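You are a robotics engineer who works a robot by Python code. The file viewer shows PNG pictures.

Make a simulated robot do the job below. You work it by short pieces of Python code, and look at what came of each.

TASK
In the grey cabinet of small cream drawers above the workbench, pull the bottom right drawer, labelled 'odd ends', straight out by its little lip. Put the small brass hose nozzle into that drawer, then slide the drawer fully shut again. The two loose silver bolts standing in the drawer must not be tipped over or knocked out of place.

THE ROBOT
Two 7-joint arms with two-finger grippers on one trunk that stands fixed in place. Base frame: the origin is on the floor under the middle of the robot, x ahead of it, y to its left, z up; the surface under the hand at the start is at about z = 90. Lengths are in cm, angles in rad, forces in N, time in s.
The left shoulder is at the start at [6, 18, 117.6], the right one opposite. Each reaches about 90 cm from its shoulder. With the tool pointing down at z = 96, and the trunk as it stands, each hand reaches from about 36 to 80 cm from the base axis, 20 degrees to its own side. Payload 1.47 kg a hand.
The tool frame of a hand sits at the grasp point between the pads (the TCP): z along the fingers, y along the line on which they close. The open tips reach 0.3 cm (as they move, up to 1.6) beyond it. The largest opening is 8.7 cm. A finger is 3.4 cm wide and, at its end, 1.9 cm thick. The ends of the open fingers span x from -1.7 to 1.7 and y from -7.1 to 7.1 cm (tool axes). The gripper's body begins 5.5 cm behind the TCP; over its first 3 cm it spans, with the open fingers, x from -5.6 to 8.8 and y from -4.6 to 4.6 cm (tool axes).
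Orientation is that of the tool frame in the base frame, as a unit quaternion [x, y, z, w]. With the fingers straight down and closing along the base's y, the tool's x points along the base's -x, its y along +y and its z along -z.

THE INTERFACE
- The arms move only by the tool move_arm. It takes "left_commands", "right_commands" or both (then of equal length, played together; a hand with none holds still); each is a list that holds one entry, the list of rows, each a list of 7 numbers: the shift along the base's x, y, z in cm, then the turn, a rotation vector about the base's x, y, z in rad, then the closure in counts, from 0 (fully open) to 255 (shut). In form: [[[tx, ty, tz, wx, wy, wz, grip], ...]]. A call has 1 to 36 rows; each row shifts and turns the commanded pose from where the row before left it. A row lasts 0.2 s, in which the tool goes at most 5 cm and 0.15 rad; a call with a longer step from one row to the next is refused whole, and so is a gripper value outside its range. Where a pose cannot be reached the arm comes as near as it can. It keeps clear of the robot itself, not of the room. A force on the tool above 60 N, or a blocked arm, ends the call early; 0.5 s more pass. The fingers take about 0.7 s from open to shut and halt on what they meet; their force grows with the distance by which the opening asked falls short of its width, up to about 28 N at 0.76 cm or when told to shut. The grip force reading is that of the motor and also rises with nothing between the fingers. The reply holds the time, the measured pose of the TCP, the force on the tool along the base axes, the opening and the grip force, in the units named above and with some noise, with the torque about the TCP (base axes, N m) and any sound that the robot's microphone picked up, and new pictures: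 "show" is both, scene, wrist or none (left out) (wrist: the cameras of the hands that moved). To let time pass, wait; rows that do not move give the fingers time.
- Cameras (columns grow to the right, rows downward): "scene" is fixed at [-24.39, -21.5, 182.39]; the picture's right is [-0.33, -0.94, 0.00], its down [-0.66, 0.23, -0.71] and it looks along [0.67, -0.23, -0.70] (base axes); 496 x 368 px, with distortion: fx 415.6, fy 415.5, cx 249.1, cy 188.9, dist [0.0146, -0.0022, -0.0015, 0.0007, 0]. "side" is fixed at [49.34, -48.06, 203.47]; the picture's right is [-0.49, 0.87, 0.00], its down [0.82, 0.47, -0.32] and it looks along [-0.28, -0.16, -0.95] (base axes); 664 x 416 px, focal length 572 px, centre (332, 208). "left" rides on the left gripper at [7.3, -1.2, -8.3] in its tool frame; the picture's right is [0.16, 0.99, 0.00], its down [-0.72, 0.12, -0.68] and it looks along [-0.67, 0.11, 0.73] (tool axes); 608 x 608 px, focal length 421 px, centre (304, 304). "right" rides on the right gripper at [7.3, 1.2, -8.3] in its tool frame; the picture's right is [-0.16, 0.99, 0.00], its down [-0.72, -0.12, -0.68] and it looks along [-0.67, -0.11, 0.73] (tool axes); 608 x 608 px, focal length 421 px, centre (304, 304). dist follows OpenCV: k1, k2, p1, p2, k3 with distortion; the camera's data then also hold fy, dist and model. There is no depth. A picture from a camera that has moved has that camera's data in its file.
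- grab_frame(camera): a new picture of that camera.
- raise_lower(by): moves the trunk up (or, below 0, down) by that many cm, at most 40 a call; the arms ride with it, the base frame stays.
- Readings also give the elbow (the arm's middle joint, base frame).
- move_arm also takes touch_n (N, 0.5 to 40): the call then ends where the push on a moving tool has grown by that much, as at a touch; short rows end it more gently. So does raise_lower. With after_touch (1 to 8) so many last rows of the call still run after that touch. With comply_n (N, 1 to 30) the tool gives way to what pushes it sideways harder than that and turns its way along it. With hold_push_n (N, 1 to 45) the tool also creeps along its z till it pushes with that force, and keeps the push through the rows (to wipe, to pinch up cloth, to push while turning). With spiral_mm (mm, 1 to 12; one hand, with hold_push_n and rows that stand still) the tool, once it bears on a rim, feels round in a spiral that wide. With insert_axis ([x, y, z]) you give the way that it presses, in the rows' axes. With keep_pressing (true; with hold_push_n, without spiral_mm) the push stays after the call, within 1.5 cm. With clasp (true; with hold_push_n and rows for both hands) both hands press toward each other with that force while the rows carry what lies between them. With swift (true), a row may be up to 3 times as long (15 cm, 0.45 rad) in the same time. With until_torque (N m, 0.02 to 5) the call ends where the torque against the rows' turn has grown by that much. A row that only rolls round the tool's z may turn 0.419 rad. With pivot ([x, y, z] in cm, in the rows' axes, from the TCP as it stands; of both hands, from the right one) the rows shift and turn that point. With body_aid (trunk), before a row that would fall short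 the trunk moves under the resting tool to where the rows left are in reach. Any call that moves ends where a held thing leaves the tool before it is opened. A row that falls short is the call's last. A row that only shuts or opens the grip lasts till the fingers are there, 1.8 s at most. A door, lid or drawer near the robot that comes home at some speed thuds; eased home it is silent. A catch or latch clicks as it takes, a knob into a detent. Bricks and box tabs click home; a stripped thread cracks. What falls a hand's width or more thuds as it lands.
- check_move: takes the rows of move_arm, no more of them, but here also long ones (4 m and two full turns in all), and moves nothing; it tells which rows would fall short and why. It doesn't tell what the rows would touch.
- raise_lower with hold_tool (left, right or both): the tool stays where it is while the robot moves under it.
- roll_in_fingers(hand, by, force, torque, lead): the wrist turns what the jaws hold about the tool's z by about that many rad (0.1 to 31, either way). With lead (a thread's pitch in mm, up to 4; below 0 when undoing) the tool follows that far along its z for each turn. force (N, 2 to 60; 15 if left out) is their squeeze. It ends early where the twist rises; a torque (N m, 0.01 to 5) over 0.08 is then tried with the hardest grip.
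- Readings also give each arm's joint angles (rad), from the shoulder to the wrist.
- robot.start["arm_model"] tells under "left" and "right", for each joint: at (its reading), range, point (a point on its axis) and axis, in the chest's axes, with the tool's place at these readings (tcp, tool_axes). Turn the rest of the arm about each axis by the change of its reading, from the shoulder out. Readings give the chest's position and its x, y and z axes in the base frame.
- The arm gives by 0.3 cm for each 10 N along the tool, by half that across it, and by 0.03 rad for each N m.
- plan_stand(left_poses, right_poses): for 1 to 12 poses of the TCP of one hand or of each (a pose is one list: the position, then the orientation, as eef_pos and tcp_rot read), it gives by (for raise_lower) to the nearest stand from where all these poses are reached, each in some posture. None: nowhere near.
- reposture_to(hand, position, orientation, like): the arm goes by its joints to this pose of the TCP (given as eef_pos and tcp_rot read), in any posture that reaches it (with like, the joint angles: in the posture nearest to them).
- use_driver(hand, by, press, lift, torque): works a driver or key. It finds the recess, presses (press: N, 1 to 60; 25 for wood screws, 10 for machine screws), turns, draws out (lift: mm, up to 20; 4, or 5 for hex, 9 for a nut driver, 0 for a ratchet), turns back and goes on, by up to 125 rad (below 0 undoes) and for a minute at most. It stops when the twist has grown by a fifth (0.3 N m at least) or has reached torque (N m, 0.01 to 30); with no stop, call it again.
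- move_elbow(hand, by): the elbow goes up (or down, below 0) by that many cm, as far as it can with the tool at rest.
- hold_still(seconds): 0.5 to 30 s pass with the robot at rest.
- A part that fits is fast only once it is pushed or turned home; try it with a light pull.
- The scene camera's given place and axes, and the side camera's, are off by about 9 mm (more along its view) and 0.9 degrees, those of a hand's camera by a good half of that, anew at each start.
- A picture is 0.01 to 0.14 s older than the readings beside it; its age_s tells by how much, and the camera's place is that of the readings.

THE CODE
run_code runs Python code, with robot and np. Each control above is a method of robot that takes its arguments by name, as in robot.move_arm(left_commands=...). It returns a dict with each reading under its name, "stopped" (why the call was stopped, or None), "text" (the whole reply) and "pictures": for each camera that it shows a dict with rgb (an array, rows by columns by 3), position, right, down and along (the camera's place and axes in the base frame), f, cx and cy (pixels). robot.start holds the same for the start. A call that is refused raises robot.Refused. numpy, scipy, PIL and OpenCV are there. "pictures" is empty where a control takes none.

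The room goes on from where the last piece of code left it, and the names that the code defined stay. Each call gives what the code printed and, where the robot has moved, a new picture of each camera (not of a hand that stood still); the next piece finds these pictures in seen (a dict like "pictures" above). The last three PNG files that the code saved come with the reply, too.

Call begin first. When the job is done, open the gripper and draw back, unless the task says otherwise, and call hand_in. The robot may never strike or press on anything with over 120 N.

Request:
begin()

```text
The code runs in /workdir/runs/start0.
t: 0.0
left_eef_pos: [46.24, -4.73, 127.03]
left_tcp_rot: [0.0, 1.0, 0.001, -0.001]
left_force: [0.8, 0.1, 0.0]
left_torque: [-0.02, -0.02, 0.02]
left_width: 8.67
left_gripper_force: 0.2
left_joint angles: [-0.618, 0.452, 0.056, 1.59, -0.305, 1.335, 0.778]
left_elbow: [21.87, 18.07, 150.48]
right_eef_pos: [33.36, -40.61, 120.92]
right_tcp_rot: [0.001, 1.0, 0.0, 0.0]
right_force: [0.6, 0.3, 0.6]
right_torque: [-0.03, -0.01, -0.02]
right_width: 8.68
right_gripper_force: 0.0
right_joint angles: [0.429, -0.171, -0.028, 2.079, -0.358, 1.1, -0.316]
right_elbow: [3.41, -29.42, 151.96]
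trunk travel left (down, up): [-17.5, 5.5]
chest position: [2.97, -0.02, 117.51]
chest axes: [[1.0, 0.0, 0.0], [0.0, 1.0, 0.0], [0.0, 0.0, 1.0]]
at 0 s; pictures: scene, right, left, side
```

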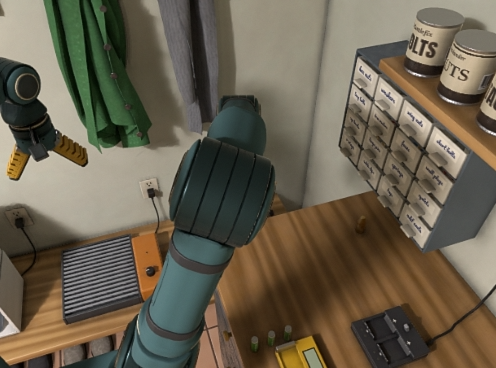

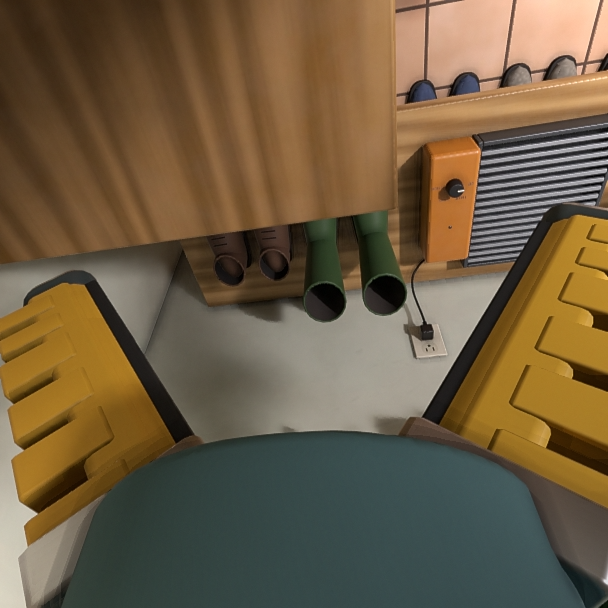

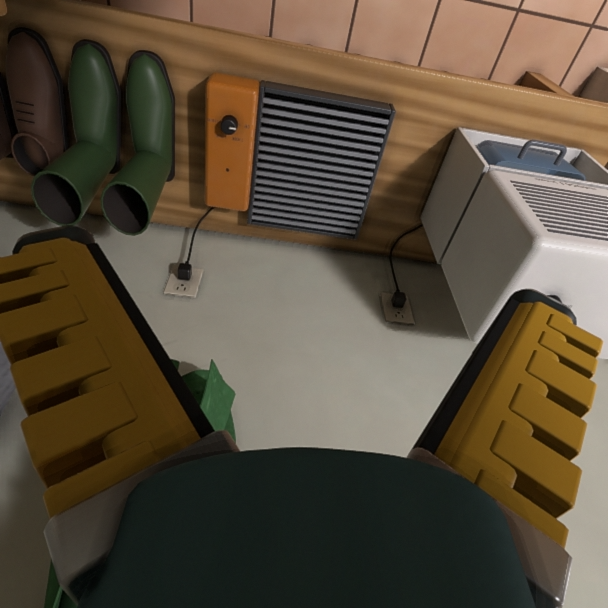

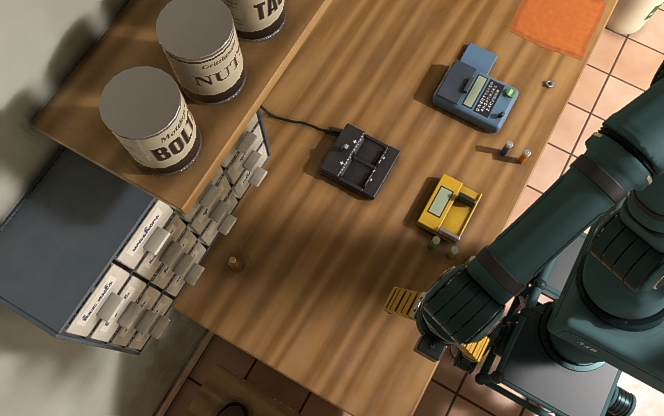

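```python
import numpy as np, cv2, json
from PIL import Image
s=robot.start
print(s.keys())
for k,v in s['pictures'].items():
    print(k,{a:b for a,b in v.items() if a!='rgb'})
print(s['arm_model'])
def save(p,name,box=None,sc=2):
    im=Image.fromarray(p['rgb'] if isinstance(p,dict) else p)
    if box: im=im.crop(box)
    im=im.resize((int(im.width*sc),int(im.height*sc)),Image.LANCZOS)
    im.save(name)
save(s['pictures']['scene'],'a.png',(296,0,496,300),4)
save(s['pictures']['side'],'b.png',(0,80,332,416),3)
```

```text
dict_keys(['stopped', 'text', 't', 'left_eef_pos', 'left_tcp_rot', 'left_force', 'left_torque', 'left_width', 'left_gripper_force', 'left_joint angles', 'left_elbow', 'right_eef_pos', 'right_tcp_rot', 'right_force', 'right_torque', 'right_width', 'right_gripper_force', 'right_joint angles', 'right_elbow', 'trunk travel left (down, up)', 'chest position', 'chest axes', 'pictures', 'arm_model'])
scene {'position': array([-24.39, -21.5 , 182.39]), 'right': array([-0.327, -0.945,  0.   ]), 'down': array([-0.6646,  0.23  , -0.7109]), 'along': array([ 0.6718, -0.2324, -0.7033]), 'f': 415.6, 'cx': 249.1, 'cy': 188.9, 'fy': 415.5, 'dist': array([ 0.0146, -0.0022, -0.0015,  0.0007,  0.    ]), 'model': 'radial', 'age_s': 0.03}
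right {'position': array([ 25.93, -39.5 , 129.12]), 'right': array([0.1591, 0.9872, 0.0016]), 'down': array([ 0.7236, -0.1178,  0.6801]), 'along': array([ 0.6716, -0.1071, -0.7332]), 'f': 420.6, 'cx': 304.0, 'cy': 304.0, 'age_s': 0.047}
left {'position': array([ 38.96,  -5.87, 135.45]), 'right': array([-1.584e-01,  9.873e-01, -2.000e-04]), 'down': array([0.7235, 0.1162, 0.6806]), 'along': array([ 0.672 ,  0.1076, -0.7327]), 'f': 420.6, 'cx': 304.0, 'cy': 304.0, 'age_s': 0.04}
side {'position': array([ 49.34, -48.06, 203.47]), 'right': array([-0.4924,  0.8704,  0.    ]), 'down': array([ 0.8242,  0.4662, -0.3215]), 'along': array([-0.2798, -0.1583, -0.9469]), 'f': 571.5, 'cx': 332.0, 'cy': 208.0, 'age_s': 0.034}
{'left': {'at': [-0.61785, 0.45239, 0.0562, 1.59017, -0.30508, 1.33465, 0.77824], 'range': [[-2.25147, 2.25147], [-1.46608, 2.05949], [-2.56563, 2.56563], [0.03491, 2.56563], [-2.86234, 2.86234], [-2.00713, 2.00713], [-3.00197, 3.00197]], 'point': [[3.0, 12.29, -15.56], [3.0, 17.97, 0.0], [6.89, 18.74, 10.18], [18.59, 17.98, 33.11], [27.42, 10.86, 34.07], [43.24, -4.74, 28.73], [43.24, -4.74, 21.73]], 'axis': [[0.0, 0.3429, 0.9394], [0.5794, 0.7657, -0.2795], [-0.3563, -0.0705, -0.9317], [0.6196, 0.7285, -0.2921], [-0.6924, 0.6826, 0.2338], [0.7021, 0.7121, 0.0], [-0.0001, 0.0001, 1.0]], 'slides': [False, False, False, False, False, False, False], 'tcp': [43.25, -4.74, 9.49], 'tool_axes': [[-1.0, 0.0, -0.0001], [0.0, 1.0, -0.0001], [0.0001, -0.0001, -1.0]]}, 'right': {'at': [0.43005, -0.17034, -0.02845, 2.07921, -0.35762, 1.09938, -0.31608], 'range': [[-2.25147, 2.25147], [-1.46608, 2.05949], [-2.56563, 2.56563], [0.03491, 2.56563], [-2.86234, 2.86234], [-2.00713, 2.00713], [-3.00197, 3.00197]], 'point': [[3.0, -12.29, -15.56], [3.0, -17.97, 0.0], [1.32, -20.94, 10.38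], [0.71, -29.61, 34.62], [10.92, -34.33, 32.87], [30.27, -40.66, 22.49], [30.27, -40.66, 15.49]], 'axis': [[0.0, 0.3429, -0.9394], [0.4169, 0.8538, 0.3117], [-0.1541, -0.2716, 0.95], [0.4423, 0.8408, 0.3121], [0.8468, -0.2768, -0.4541], [0.3108, 0.9505, 0.0001], [0.0001, 0.0001, -1.0]], 'slides': [False, False, False, False, False, False, False], 'tcp': [30.27, -40.66, 3.25], 'tool_axes': [[-1.0, -0.0001, -0.0001], [-0.0001, 1.0, 0.0001], [0.0001, 0.0001, -1.0]]}}
at 0 s; pictures: a.png, b.png
```

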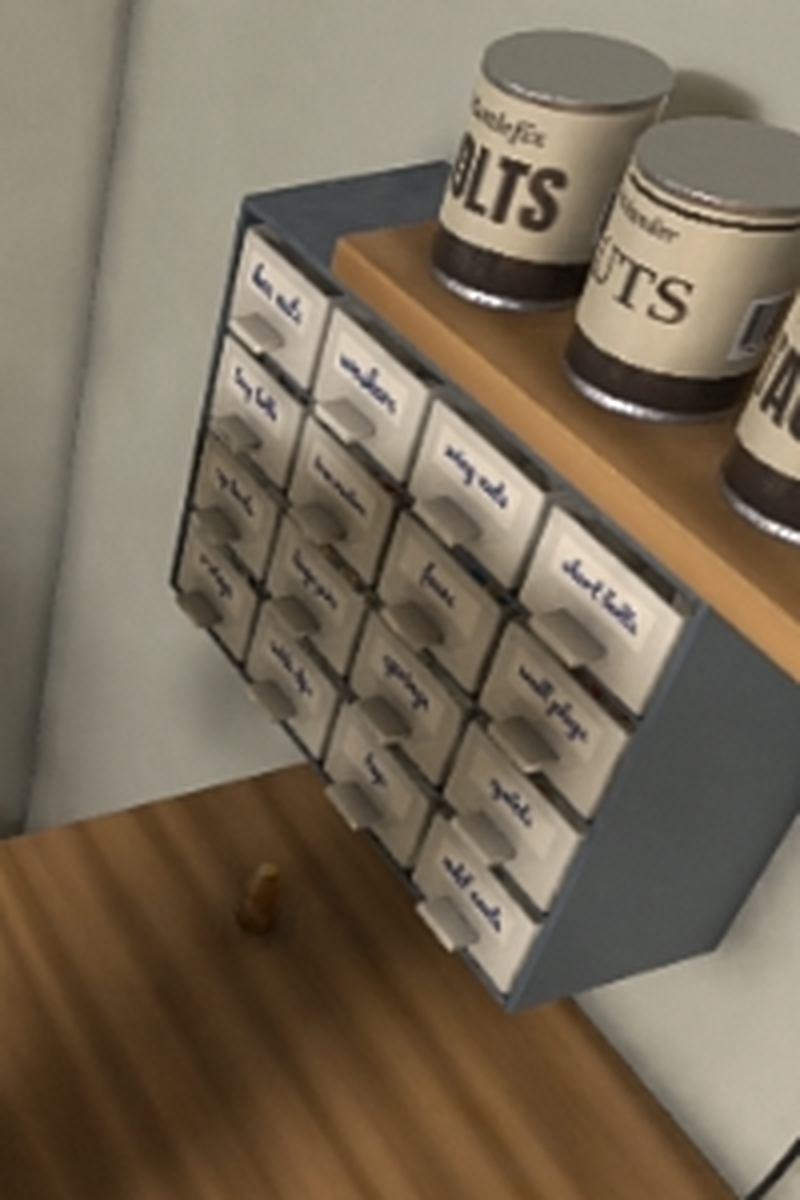

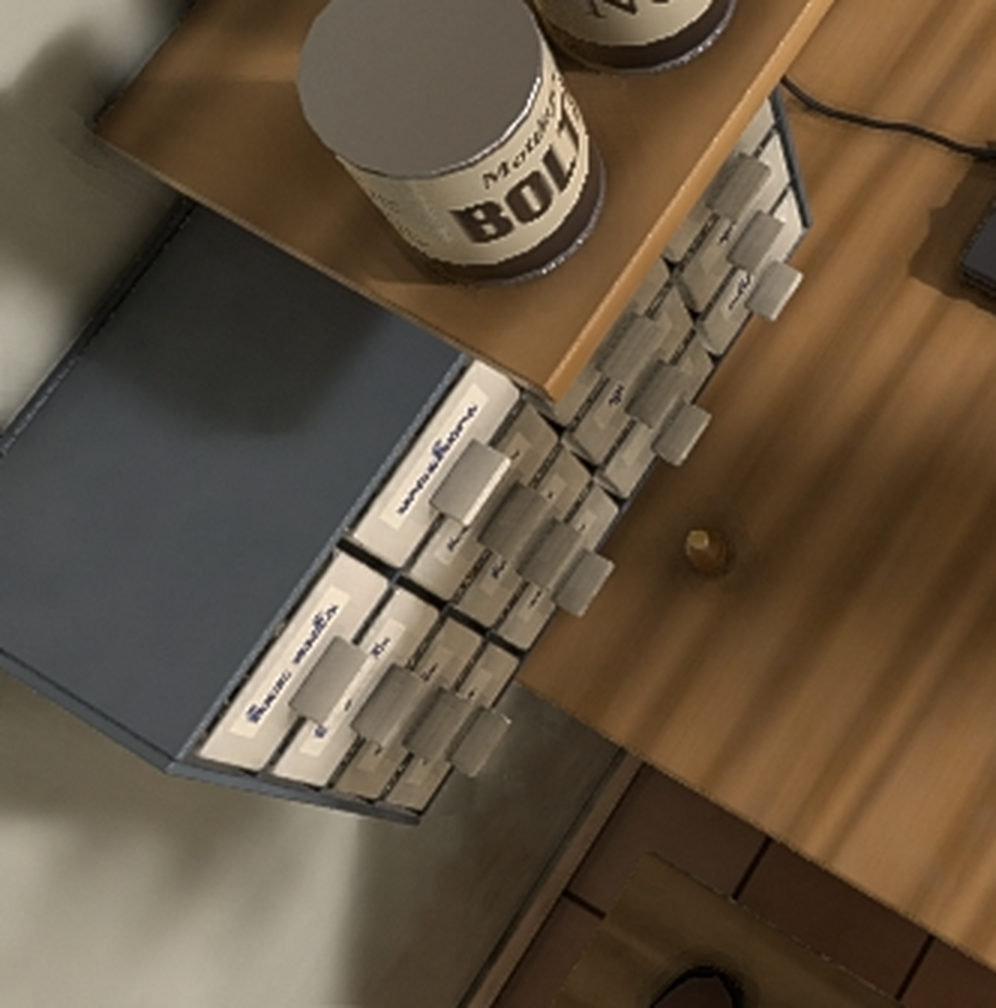

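```python
from scipy.spatial.transform import Rotation as R
def ray(p,u,v):
    fy=p.get('fy',p['f'])
    if 'dist' in p:
        K=np.array([[p['f'],0,p['cx']],[0,fy,p['cy']],[0,0,1]])
        x,y=cv2.undistortPoints(np.array([[[u,v]]],float),K,np.array(p['dist']))[0,0]
    else: x,y=(u-p['cx'])/p['f'],(v-p['cy'])/fy
    d=np.array(p['along'])+x*np.array(p['right'])+y*np.array(p['down'])
    return np.array(p['position'],float),d/np.linalg.norm(d)
def tri(*obs):
    A=np.zeros((3,3));b=np.zeros(3);rs=[]
    for p,u,v in obs:
        o,d=ray(p,u,v);M=np.eye(3)-np.outer(d,d);A+=M;b+=M@o;rs.append((o,M))
    X=np.linalg.solve(A,b)
    return X.round(2),[round(float(np.linalg.norm(M@(X-o))),2) for o,M in rs]
def onplane(p,u,v,ax,val):
    o,d=ray(p,u,v);return (o+d*(val-o[ax])/d[ax]).round(2)
def proj(p,X):
    d=np.array(X,float)-np.array(p['position']);z=d@p['along']
    return np.array([p['cx']+p['f']*(d@p['right'])/z,p['cy']+p['f']*(d@p['down'])/z]).round(1)
sc=s['pictures']['scene'];sd=s['pictures']['side']
A=lambda u,v:(sc,296+u/4,v/4)
B=lambda u,v:(sd,u/3,80+v/3)
for n,a,b in [('lip odd',(447,925),(775,290)),('lip keys',(355,805),(683,432)),('lip3',(272,700),(585,583)),('lip4',(197,608),(485,742)),
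 ('top lip4',(258,335),(330,682)),('top lip3',(345,422),(470,482)),('cab TL',(243,200),(170,770)),('cab BL',(172,590),(418,822)),('cab BR',(510,1010),(810,228)),
 ('noz top',(268,870),(698,542)),('noz base',(256,922),(708,555)),('shelf',(338,240),(553,398))]:
    print(n,tri(A(*a),B(*b)))
```

```text
lip odd (array([ 22.45, -78.16, 106.41]), [0.86, 0.86])
lip keys (array([ 32.72, -78.24, 106.4 ]), [0.73, 0.73])
lip3 (array([ 43.09, -78.28, 106.34]), [0.67, 0.67])
lip4 (array([ 53.32, -78.11, 106.38]), [0.64, 0.64])
top lip4 (array([ 53.71, -78.64, 128.01]), [0.68, 0.68])
top lip3 (array([ 43.29, -78.42, 128.2 ]), [0.73, 0.73])
cab TL (array([ 59.3 , -79.49, 134.16]), [0.7, 0.7])
cab BL (array([ 59.02, -79.75, 103.24]), [0.72, 0.72])
cab BR (array([ 17.15, -79.27, 104.32]), [0.71, 0.71])
noz top (array([ 36.7 , -76.53,  96.55]), [0.76, 0.76])
noz base (array([ 36.52, -76.81,  91.09]), [0.9, 0.9])
shelf (array([ 40.13, -72.11, 142.12]), [0.47, 0.47])
at 0 s; pictures: none, as the robot has not moved
```

```python
last=s
def upd(r):
    global last
    last=r; return r
def pose(h='right',r=None):
    r=r or last
    return np.array(r[h+'_eef_pos'],float),R.from_quat(r[h+'_tcp_rot'])
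def axes(z,x):
    z=np.array(z,float);z/=np.linalg.norm(z);x=np.array(x,float);x-=z*(x@z);x/=np.linalg.norm(x)
    return R.from_matrix(np.c_[x,np.cross(z,x),z])
def rep(r,h='right'):
    print('t',r['t'],'stop',r['stopped'],'pos',r[h+'_eef_pos'],'rot',r[h+'_tcp_rot'],'F',r[h+'_force'],'T',r[h+'_torque'],'w',r[h+'_width'],'gf',r[h+'_gripper_force'],'q',r[h+'_joint angles'],'elb',r[h+'_elbow'])
def rows_to(p,rot,grip,h='right',step=2.5,astep=0.1,start=None):
    p0,r0=start or pose(h)
    d=np.array(p,float)-p0; w=(rot*r0.inv()).as_rotvec() if rot is not None else np.zeros(3)
    n=max(1,int(np.ceil(max(np.linalg.norm(d)/step,np.linalg.norm(w)/astep))))
    return [[*map(float,d/n),*map(float,w/n),grip] for _ in range(n)]
def run(rows,h='right',**k):
    for i in range(0,len(rows),36):
        r=upd(robot.move_arm(**{h+'_commands':[rows[i:i+36]]},**k))
        if r['stopped']: break
    rep(r,h); return r
def go(p,rot,grip,h='right',step=2.5,astep=0.1,**k):
    return run(rows_to(p,rot,grip,h,step,astep),h,**k)
def chk(wps,h='right'):
    p0,r0=pose(h);rows=[]
    for p,rot in wps:
        rows.append([*map(float,np.array(p)-p0),*map(float,(rot*r0.inv()).as_rotvec()),0]);p0,r0=np.array(p,float),rot
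    print(robot.check_move(**{h+'_commands':[rows]})['text'])
for n,u,v in [('charger',360,160),('yellow',450,210),('bat1',435,247),('bat2',453,255),('label',478,90),('bench corner',172,308),('bench edge',415,415),('edge2',620,0)]:
    print(n,onplane(sd,u,v,2,90.5))
H=axes((0,-1,0),(0,0,1))
chk([((25,-60,112),H),((22.4,-78,106.4),H),((22.4,-65,106.4),H)])
V1=axes((0,-1,0),(1,0,0));V2=axes((0,-1,0),(-1,0,0))
chk([((25,-60,112),V1),((22.4,-78,106.4),V1),((22.4,-65,106.4),V1)])
chk([((25,-60,112),V2),((22.4,-78,106.4),V2),((22.4,-65,106.4),V2)])
```

```text
charger [  3.51 -67.07  90.5 ]
yellow [  4.23 -45.31  90.5 ]
bat1 [ 12.92 -44.52  90.5 ]
bat2 [ 12.63 -40.59  90.5 ]
label [-24.53 -52.19  90.5 ]
bench corner [ 49.6  -84.14  90.5 ]
bench edge [ 43.73 -33.51  90.5 ]
edge2 [-63.36 -33.    90.5 ]
every row is in reach
right hand would fall short: row 1, 2 (row 1: joint 4 at its end (1 is at the shoulder); short by 12.3 cm and 1.693 rad; another posture of the arm reaches the last pose; with body_aid the robot looks for a place from which the rows are in reach)
every row is in reach
at 0 s; pictures: scene, side
```

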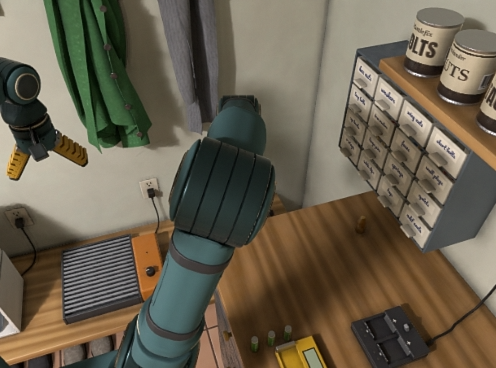

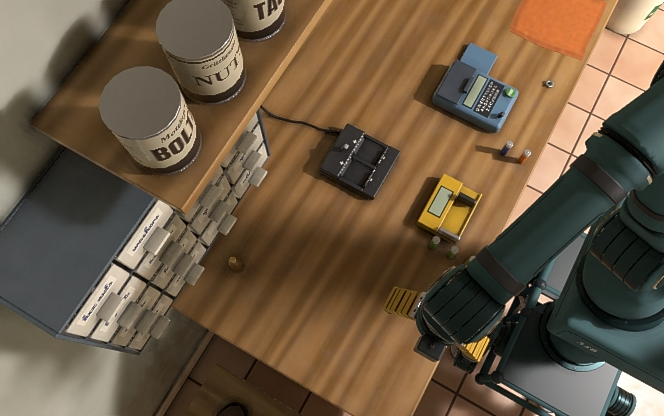

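```python
r=go((29,-64,116),H,0)
```

```text
t 4.9 stop None pos [28.85, -63.88, 115.99] rot [0.501, -0.498, 0.501, 0.5] F [0.8, 0.4, -0.6] T [0.02, 0.01, 0.03] w 8.68 gf 0.1 q [0.616, 0.278, -0.251, 2.313, -2.45, 1.449, -0.312] elb [16.51, -37.83, 146.45]
at 5 s; pictures: scene, right, side
```

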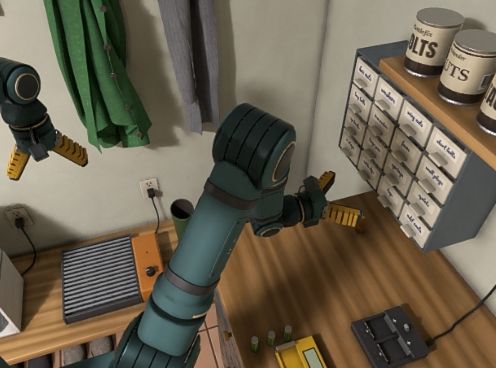

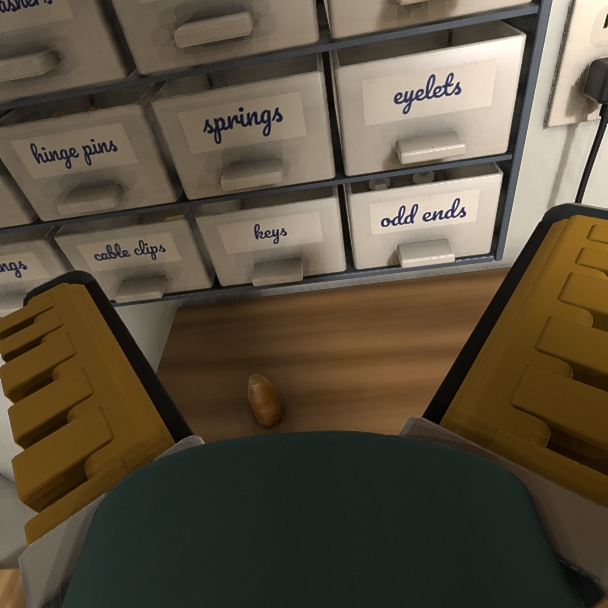

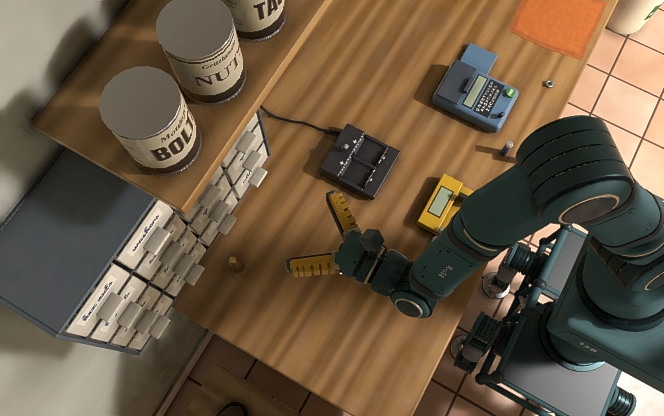

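```python
P={}
P[1]=seen['right']
r=go((33,-70,106.5),H,0)
P[2]=robot.grab_frame(camera='right')['pictures']['right']
r=go((22.4,-70,106.5),H,0)
P[3]=robot.grab_frame(camera='right')['pictures']['right']
save(P[1],'a.png',(320,140,520,300),5)
save(P[2],'b.png',None,2)
save(P[3],'c.png',(140,60,500,360),3)
```

```text
t 6.4 stop None pos [33.15, -69.99, 106.47] rot [-0.499, 0.501, -0.5, -0.5] F [-0.3, 0.3, -0.2] T [-0.01, 0.01, -0.05] w 8.68 gf 0.1 q [0.71, 0.618, -0.243, 2.004, -2.461, 1.415, -0.22] elb [23.34, -42.64, 137.66]
t 7.8 stop None pos [22.29, -70.0, 106.52] rot [-0.499, 0.502, -0.499, -0.5] F [-0.2, 0.6, -0.3] T [0.0, 0.0, 0.0] w 8.68 gf 0.1 q [0.826, 0.534, -0.354, 2.208, -2.667, 1.461, -0.026] elb [19.77, -43.83, 139.17]
at 8 s; pictures: scene, right, side, a.png, b.png, c.png
```

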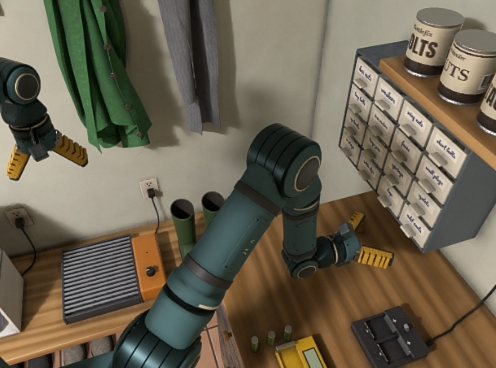

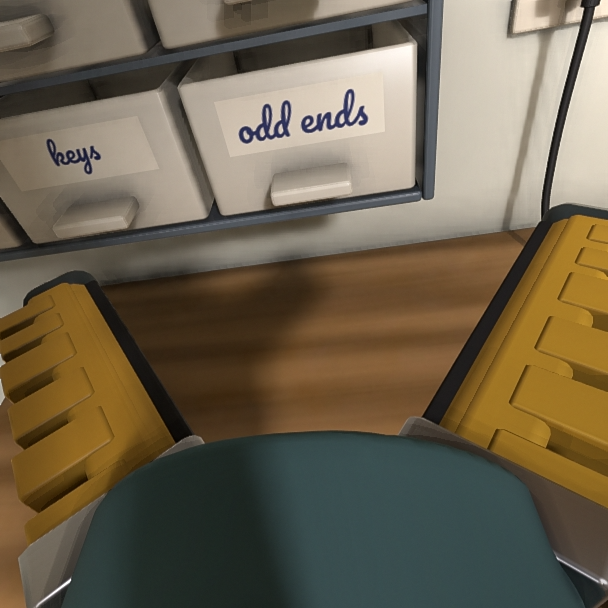

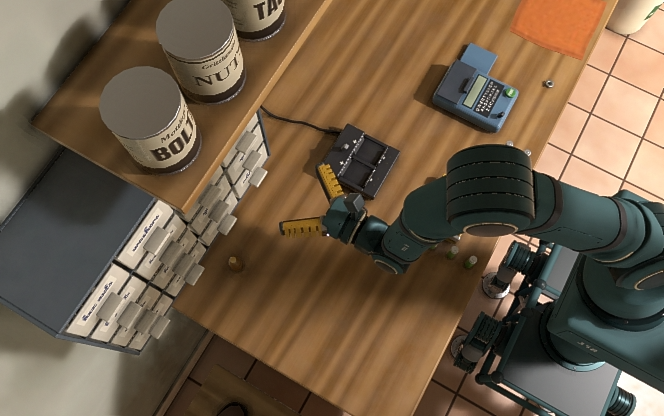

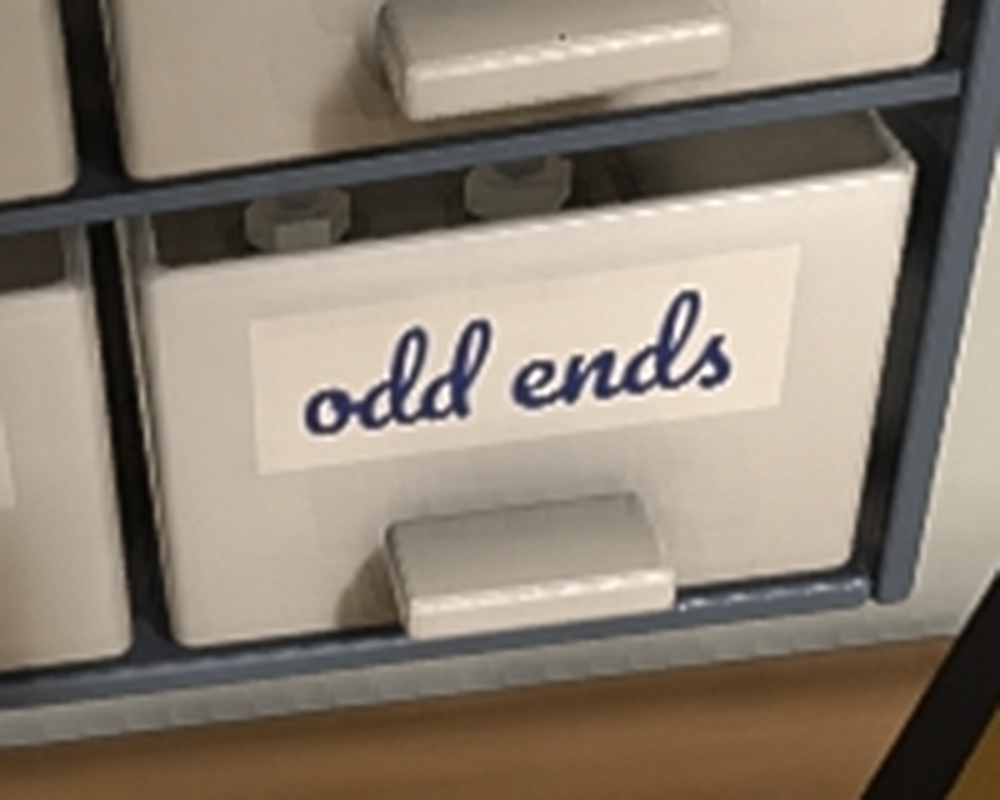

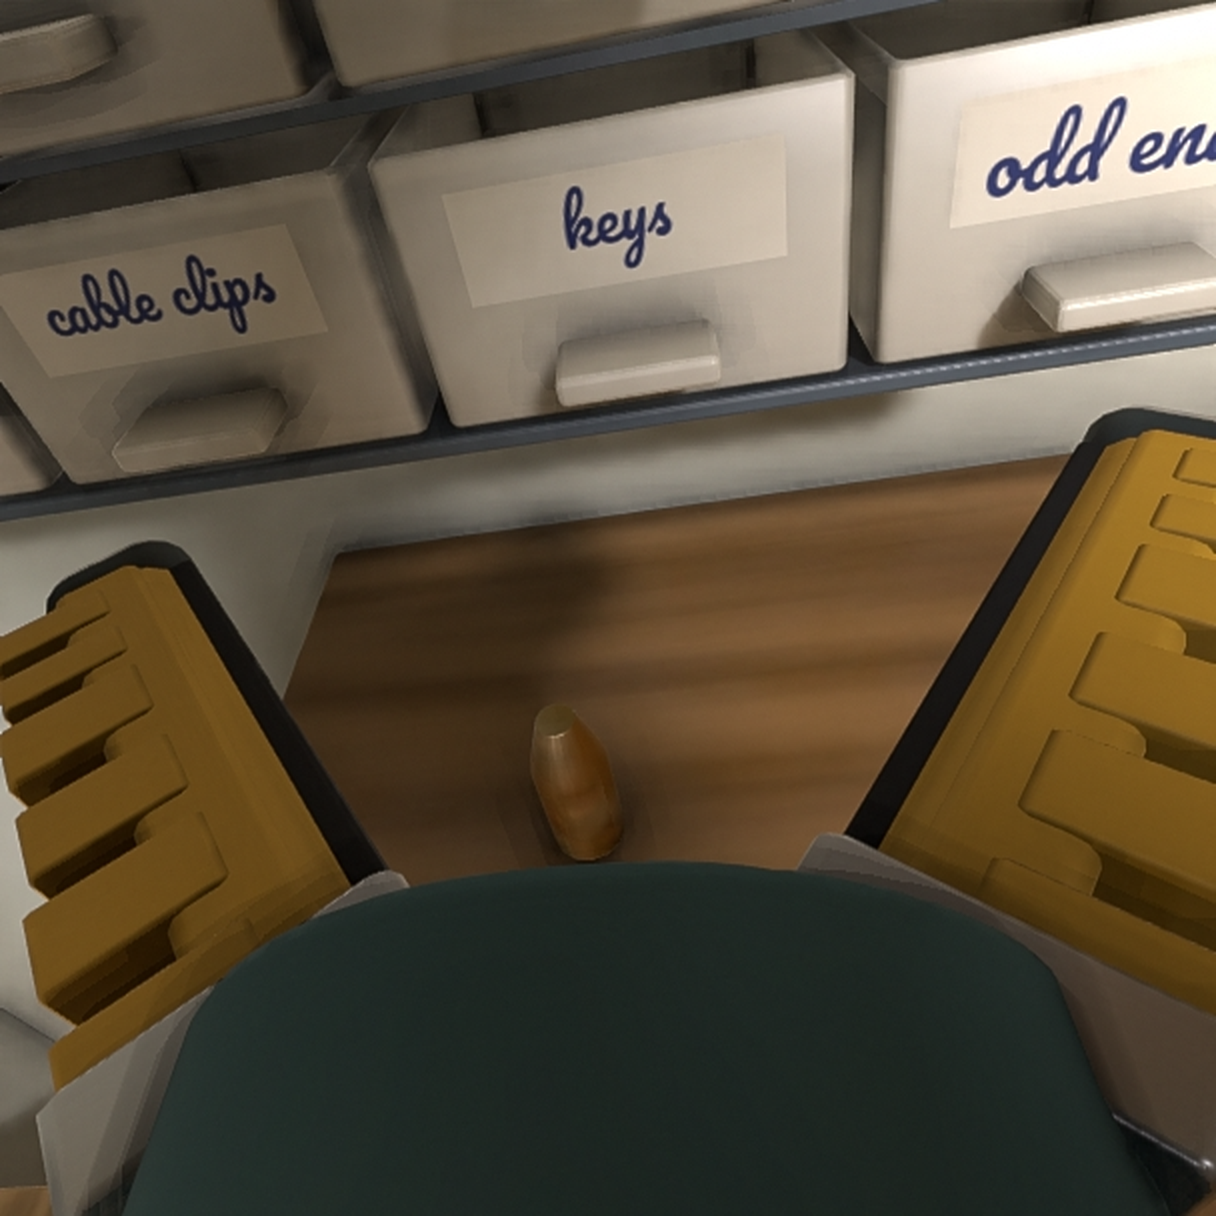

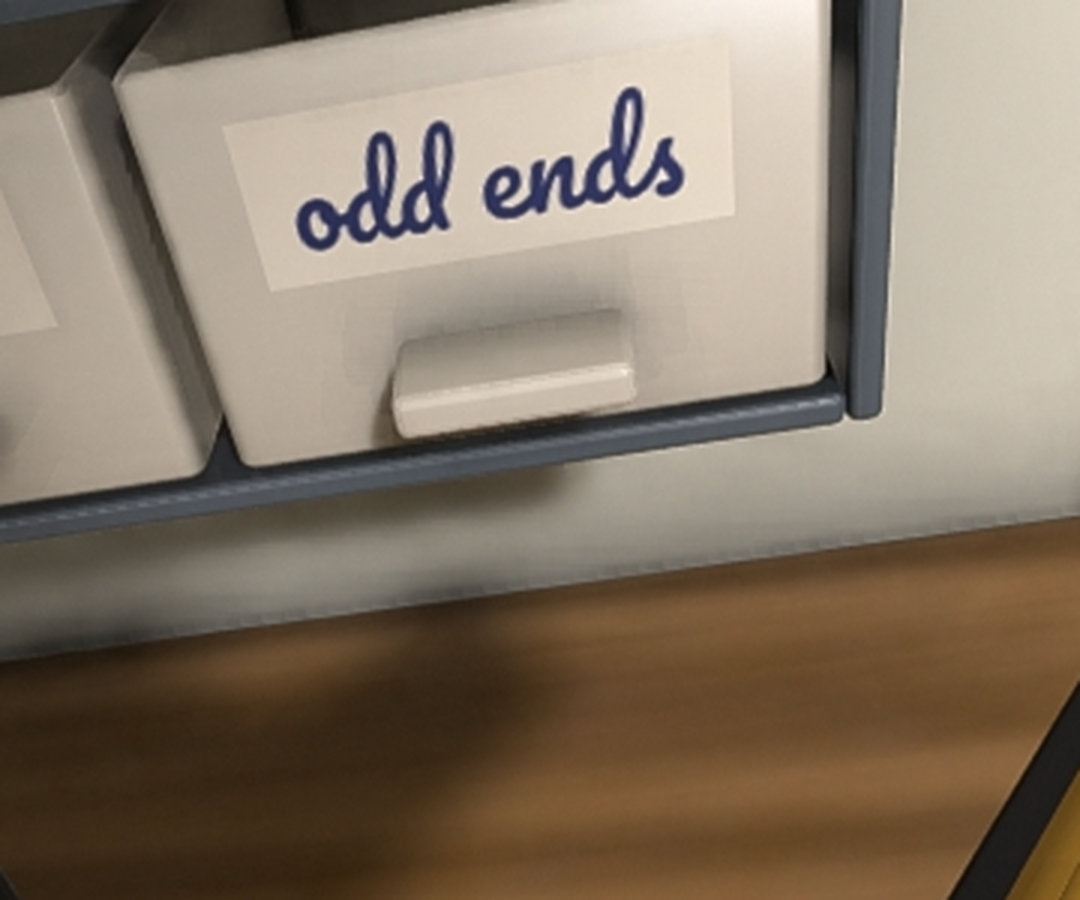

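```python
a1=lambda u,v:(P[1],320+u/5,140+v/5)
a2=lambda u,v:(P[2],u/2,v/2)
a3=lambda u,v:(P[3],140+u/3,60+v/3)
print('label TL',tri(a1(250,320),a2(962,110),a3(222,126)))
print('label BL',tri(a1(260,476),a2(950,229),a3(271,292)))
print('label BR',tri(a1(782,405),a3(734,214)))
print('label TR',tri(a1(800,243),a3(730,35)))
print('front TL',tri(a1(145,275),a2(893,68),a3(116,80)))
print('front BL',tri(a1(180,648),a2(878,364),a3(243,468)))
print('front BR',tri(a1(850,565),a3(826,383)))
print('front TR',tri(a1(913,167),(P[3],417,41)))
print('lip front top L',tri(a1(408,603),a2(1058,302),a3(397,400)))
print('lip front bot L',tri(a1(412,640),a2(1058,332),a3(402,438)))
print('lip front top R',tri(a1(673,572),a3(634,366)))
print('lip front bot R',tri(a1(675,607),a3(634,402)))
print('lip root L',tri(a1(388,525),a2(1026,270),a3(402,343)))
print('lip root R',tri(a1(636,494),a3(620,309)))
print('cab BR',tri(a1(908,600),a3(881,415)))
print('noz top',tri((P[1],255,380),a2(555,720)))
print('noz base front',tri((P[1],270,427),a2(592,860)))
print('bench back corner',tri((P[1],178,306),a2(337,552)))
print('keys label', tri((P[1],218,222),a2(441,194),(P[3],0,141)))
for uv in [(298,222),(518,187)]:
    print('bolt',onplane(*a1(*uv),2,104.2))
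save(P[1],'a.png',(225,355,315,445),8)
save(P[2],'b.png',(240,340,340,440),8)
```

```text
label TL (array([ 25.63, -80.49, 108.75]), [0.14, 0.19, 0.1])
label BL (array([ 25.62, -80.39, 106.42]), [0.1, 0.09, 0.05])
label BR (array([ 18.65, -80.43, 106.49]), [0.06, 0.06])
label TR (array([ 18.62, -80.62, 108.8 ]), [0.04, 0.04])
front TL (array([ 26.93, -80.66, 109.56]), [0.11, 0.1, 0.07])
front BL (array([ 26.95, -80.46, 103.5 ]), [0.12, 0.12, 0.06])
front BR (array([ 17.22, -80.8 , 103.34]), [0.05, 0.05])
front TR (array([ 17.32, -80.66, 109.64]), [0.01, 0.01])
lip front top L (array([ 23.85, -78.69, 105.23]), [0.09, 0.09, 0.03])
lip front bot L (array([ 23.85, -78.45, 104.73]), [0.12, 0.13, 0.05])
lip front top R (array([ 20.38, -78.78, 105.19]), [0.05, 0.05])
lip front bot R (array([ 20.42, -78.45, 104.83]), [0.08, 0.08])
lip root L (array([ 23.85, -80.48, 105.23]), [0.11, 0.12, 0.05])
lip root R (array([ 20.44, -80.56, 105.26]), [0.05, 0.05])
cab BR (array([ 16.34, -80.67, 102.67]), [0.03, 0.03])
noz top (array([ 36.89, -79.14,  93.36]), [0.09, 0.09])
noz base front (array([ 36.28, -76.52,  89.41]), [0.18, 0.18])
bench back corner (array([ 50.94, -97.74,  87.39]), [0.09, 0.09])
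keys label (array([ 36.26, -81.45, 108.52]), [0.14, 0.07, 0.07])
bolt [ 23.69 -91.82 104.2 ]
bolt [ 19.69 -91.94 104.2 ]
at 8 s; pictures: a.png, b.png
```

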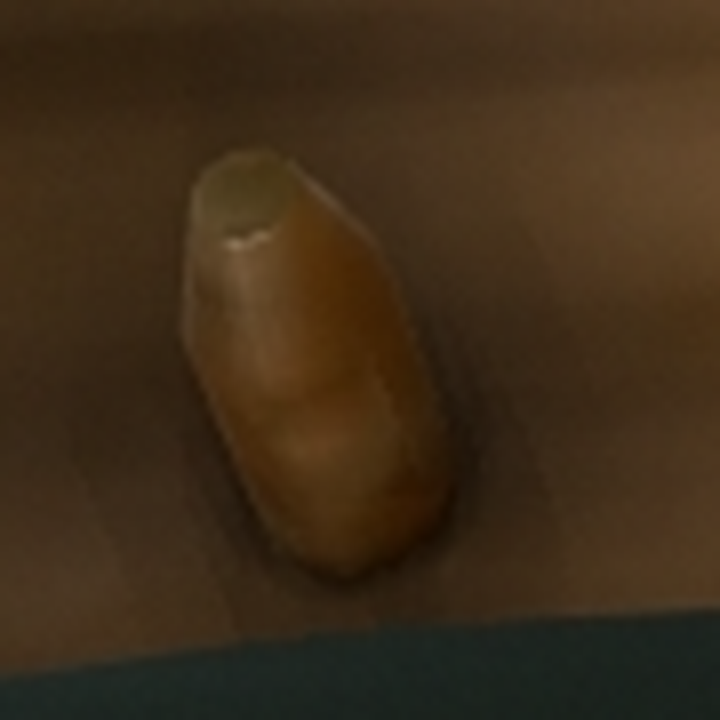

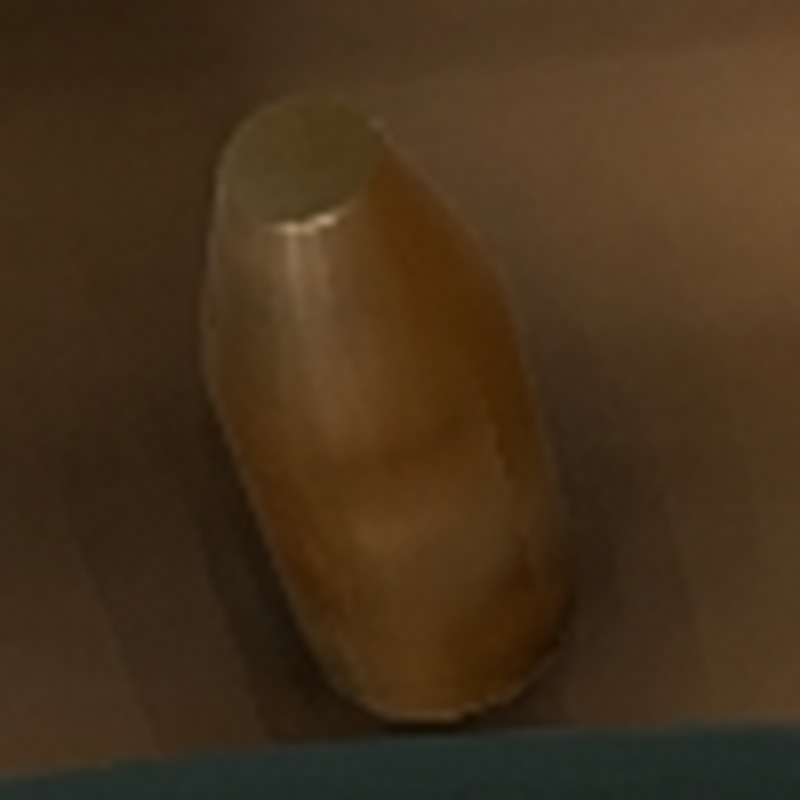

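```python
views=[]
def snap(h='right'):
    g=robot.grab_frame(camera=h)
    p=g['pictures'][h]; views.append(p); return p
views+= [P[1],P[2],P[3]]
def rollH(a): return R.from_rotvec([0,a,0])*H
print(rollH(-np.pi/2).as_matrix().round(2))
go((27,-69,113),H,0); snap()
go((29,-69,113),rollH(0.6),0); snap()
go((29,-69,112),rollH(-0.7),0); snap()
go((27,-68,111),V2,0); snap()
go((22.2,-70,105.5),V2,0); snap()
Image.fromarray(np.vstack([np.hstack([v['rgb'] for v in views[3:5]]),np.hstack([v['rgb'] for v in views[5:7]])])).save('a.png')
```

```text
[[-1. -0.  0.]
 [ 0.  0. -1.]
 [ 0. -1.  0.]]
t 9.0 stop None pos [27.04, -69.08, 113.08] rot [0.501, -0.5, 0.501, 0.498] F [0.0, -0.2, 0.1] T [0.0, 0.0, -0.01] w 8.68 gf 0.1 q [0.7, 0.375, -0.325, 2.204, -2.559, 1.368, -0.215] elb [18.02, -40.21, 144.22]
t 10.8 stop None pos [28.99, -69.01, 112.94] rot [0.626, -0.326, 0.327, 0.629] F [0.1, -0.2, -1.0] T [0.01, 0.0, -0.03] w 8.68 gf 0.1 q [0.606, 0.41, -0.387, 2.168, -2.505, 1.358, -0.833] elb [19.77, -39.44, 143.46]
t 14.0 stop None pos [28.95, -68.95, 112.13] rot [0.297, -0.641, 0.644, 0.296] F [1.0, 0.3, -0.2] T [0.0, 0.03, -0.02] w 8.68 gf 0.0 q [0.806, 0.412, -0.161, 2.164, -2.538, 1.417, 0.433] elb [18.12, -41.68, 142.98]
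t 16.2 stop None pos [26.99, -68.01, 110.78] rot [-0.001, 0.709, -0.705, 0.001] F [-0.4, 0.5, -0.4] T [-0.02, -0.02, -0.03] w 8.68 gf 0.2 q [0.937, 0.412, -0.051, 2.225, -2.583, 1.478, 1.312] elb [16.38, -42.74, 142.62]
t 17.3 stop None pos [21.9, -70.15, 105.54] rot [0.001, -0.706, 0.708, 0.0] F [-0.4, -0.2, 0.0] T [0.0, -0.02, -0.04] w 8.68 gf 0.0 q [1.038, 0.541, -0.124, 2.201, -2.721, 1.531, 1.459] elb [16.78, -46.26, 138.36]
at 17 s; pictures: scene, right, side, a.png
```

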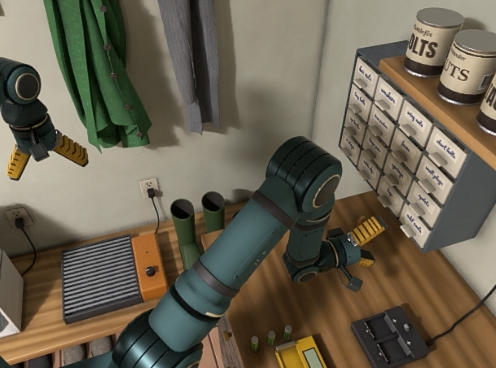

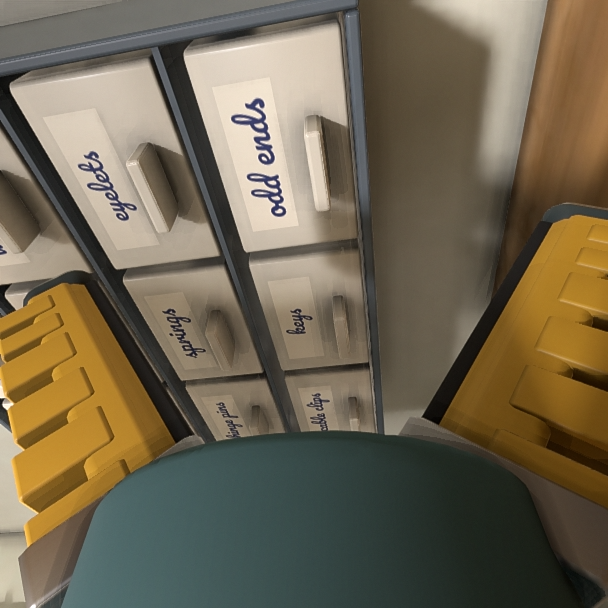

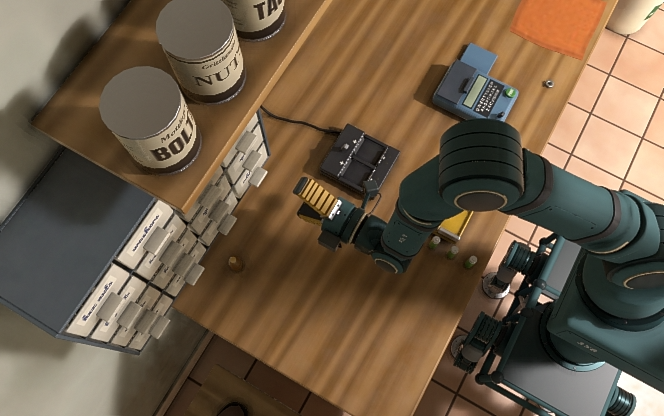

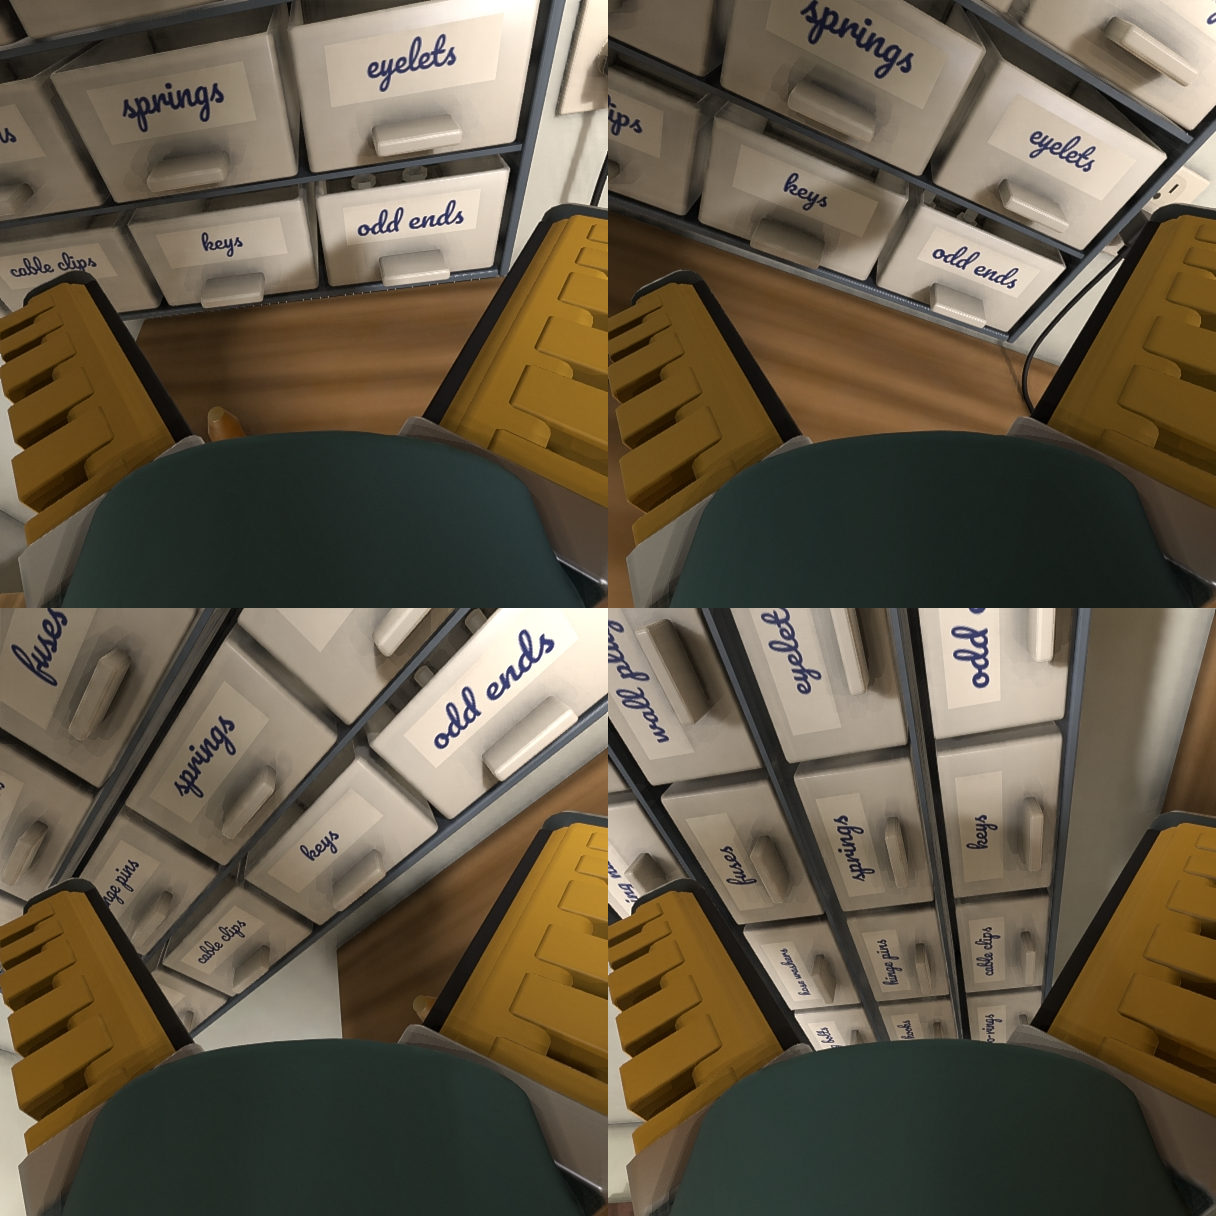

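```python
from scipy.optimize import least_squares
def camM(p): return np.c_[p['right'],p['down'],p['along']]
def corr(p,d):
    M=camM(p); q=dict(p); q['position']=np.array(p['position'])+M@d[:3]
    M2=M@R.from_rotvec(d[3:6]).as_matrix(); q['right'],q['down'],q['along']=M2.T
    return q
def projN(p,X):
    d=(np.asarray(X,float)-p['position'])@camM(p)
    return np.stack([p['cx']+p['f']*d[...,0]/d[...,2],p['cy']+p['f']*d[...,1]/d[...,2]],-1)
S=25.
def rect(p,y=-80.5,x0=50,x1=14,z0=120,z1=100):
    xs=x0-np.arange(int((x0-x1)*S))/S; zs=z0-np.arange(int((z0-z1)*S))/S
    X,Z=np.meshgrid(xs,zs);uv=projN(p,np.stack([X,np.full_like(X,y),Z],-1)).astype(np.float32)
    return cv2.remap(p['rgb'],uv[...,0],uv[...,1],cv2.INTER_CUBIC)
rs=[rect(v) for v in views]
Image.fromarray(np.vstack([np.hstack(rs[i:i+2]) for i in range(0,8,2)])).resize((1350,1500)).save('a.png')
```

```text
at 17 s; pictures: a.png
```

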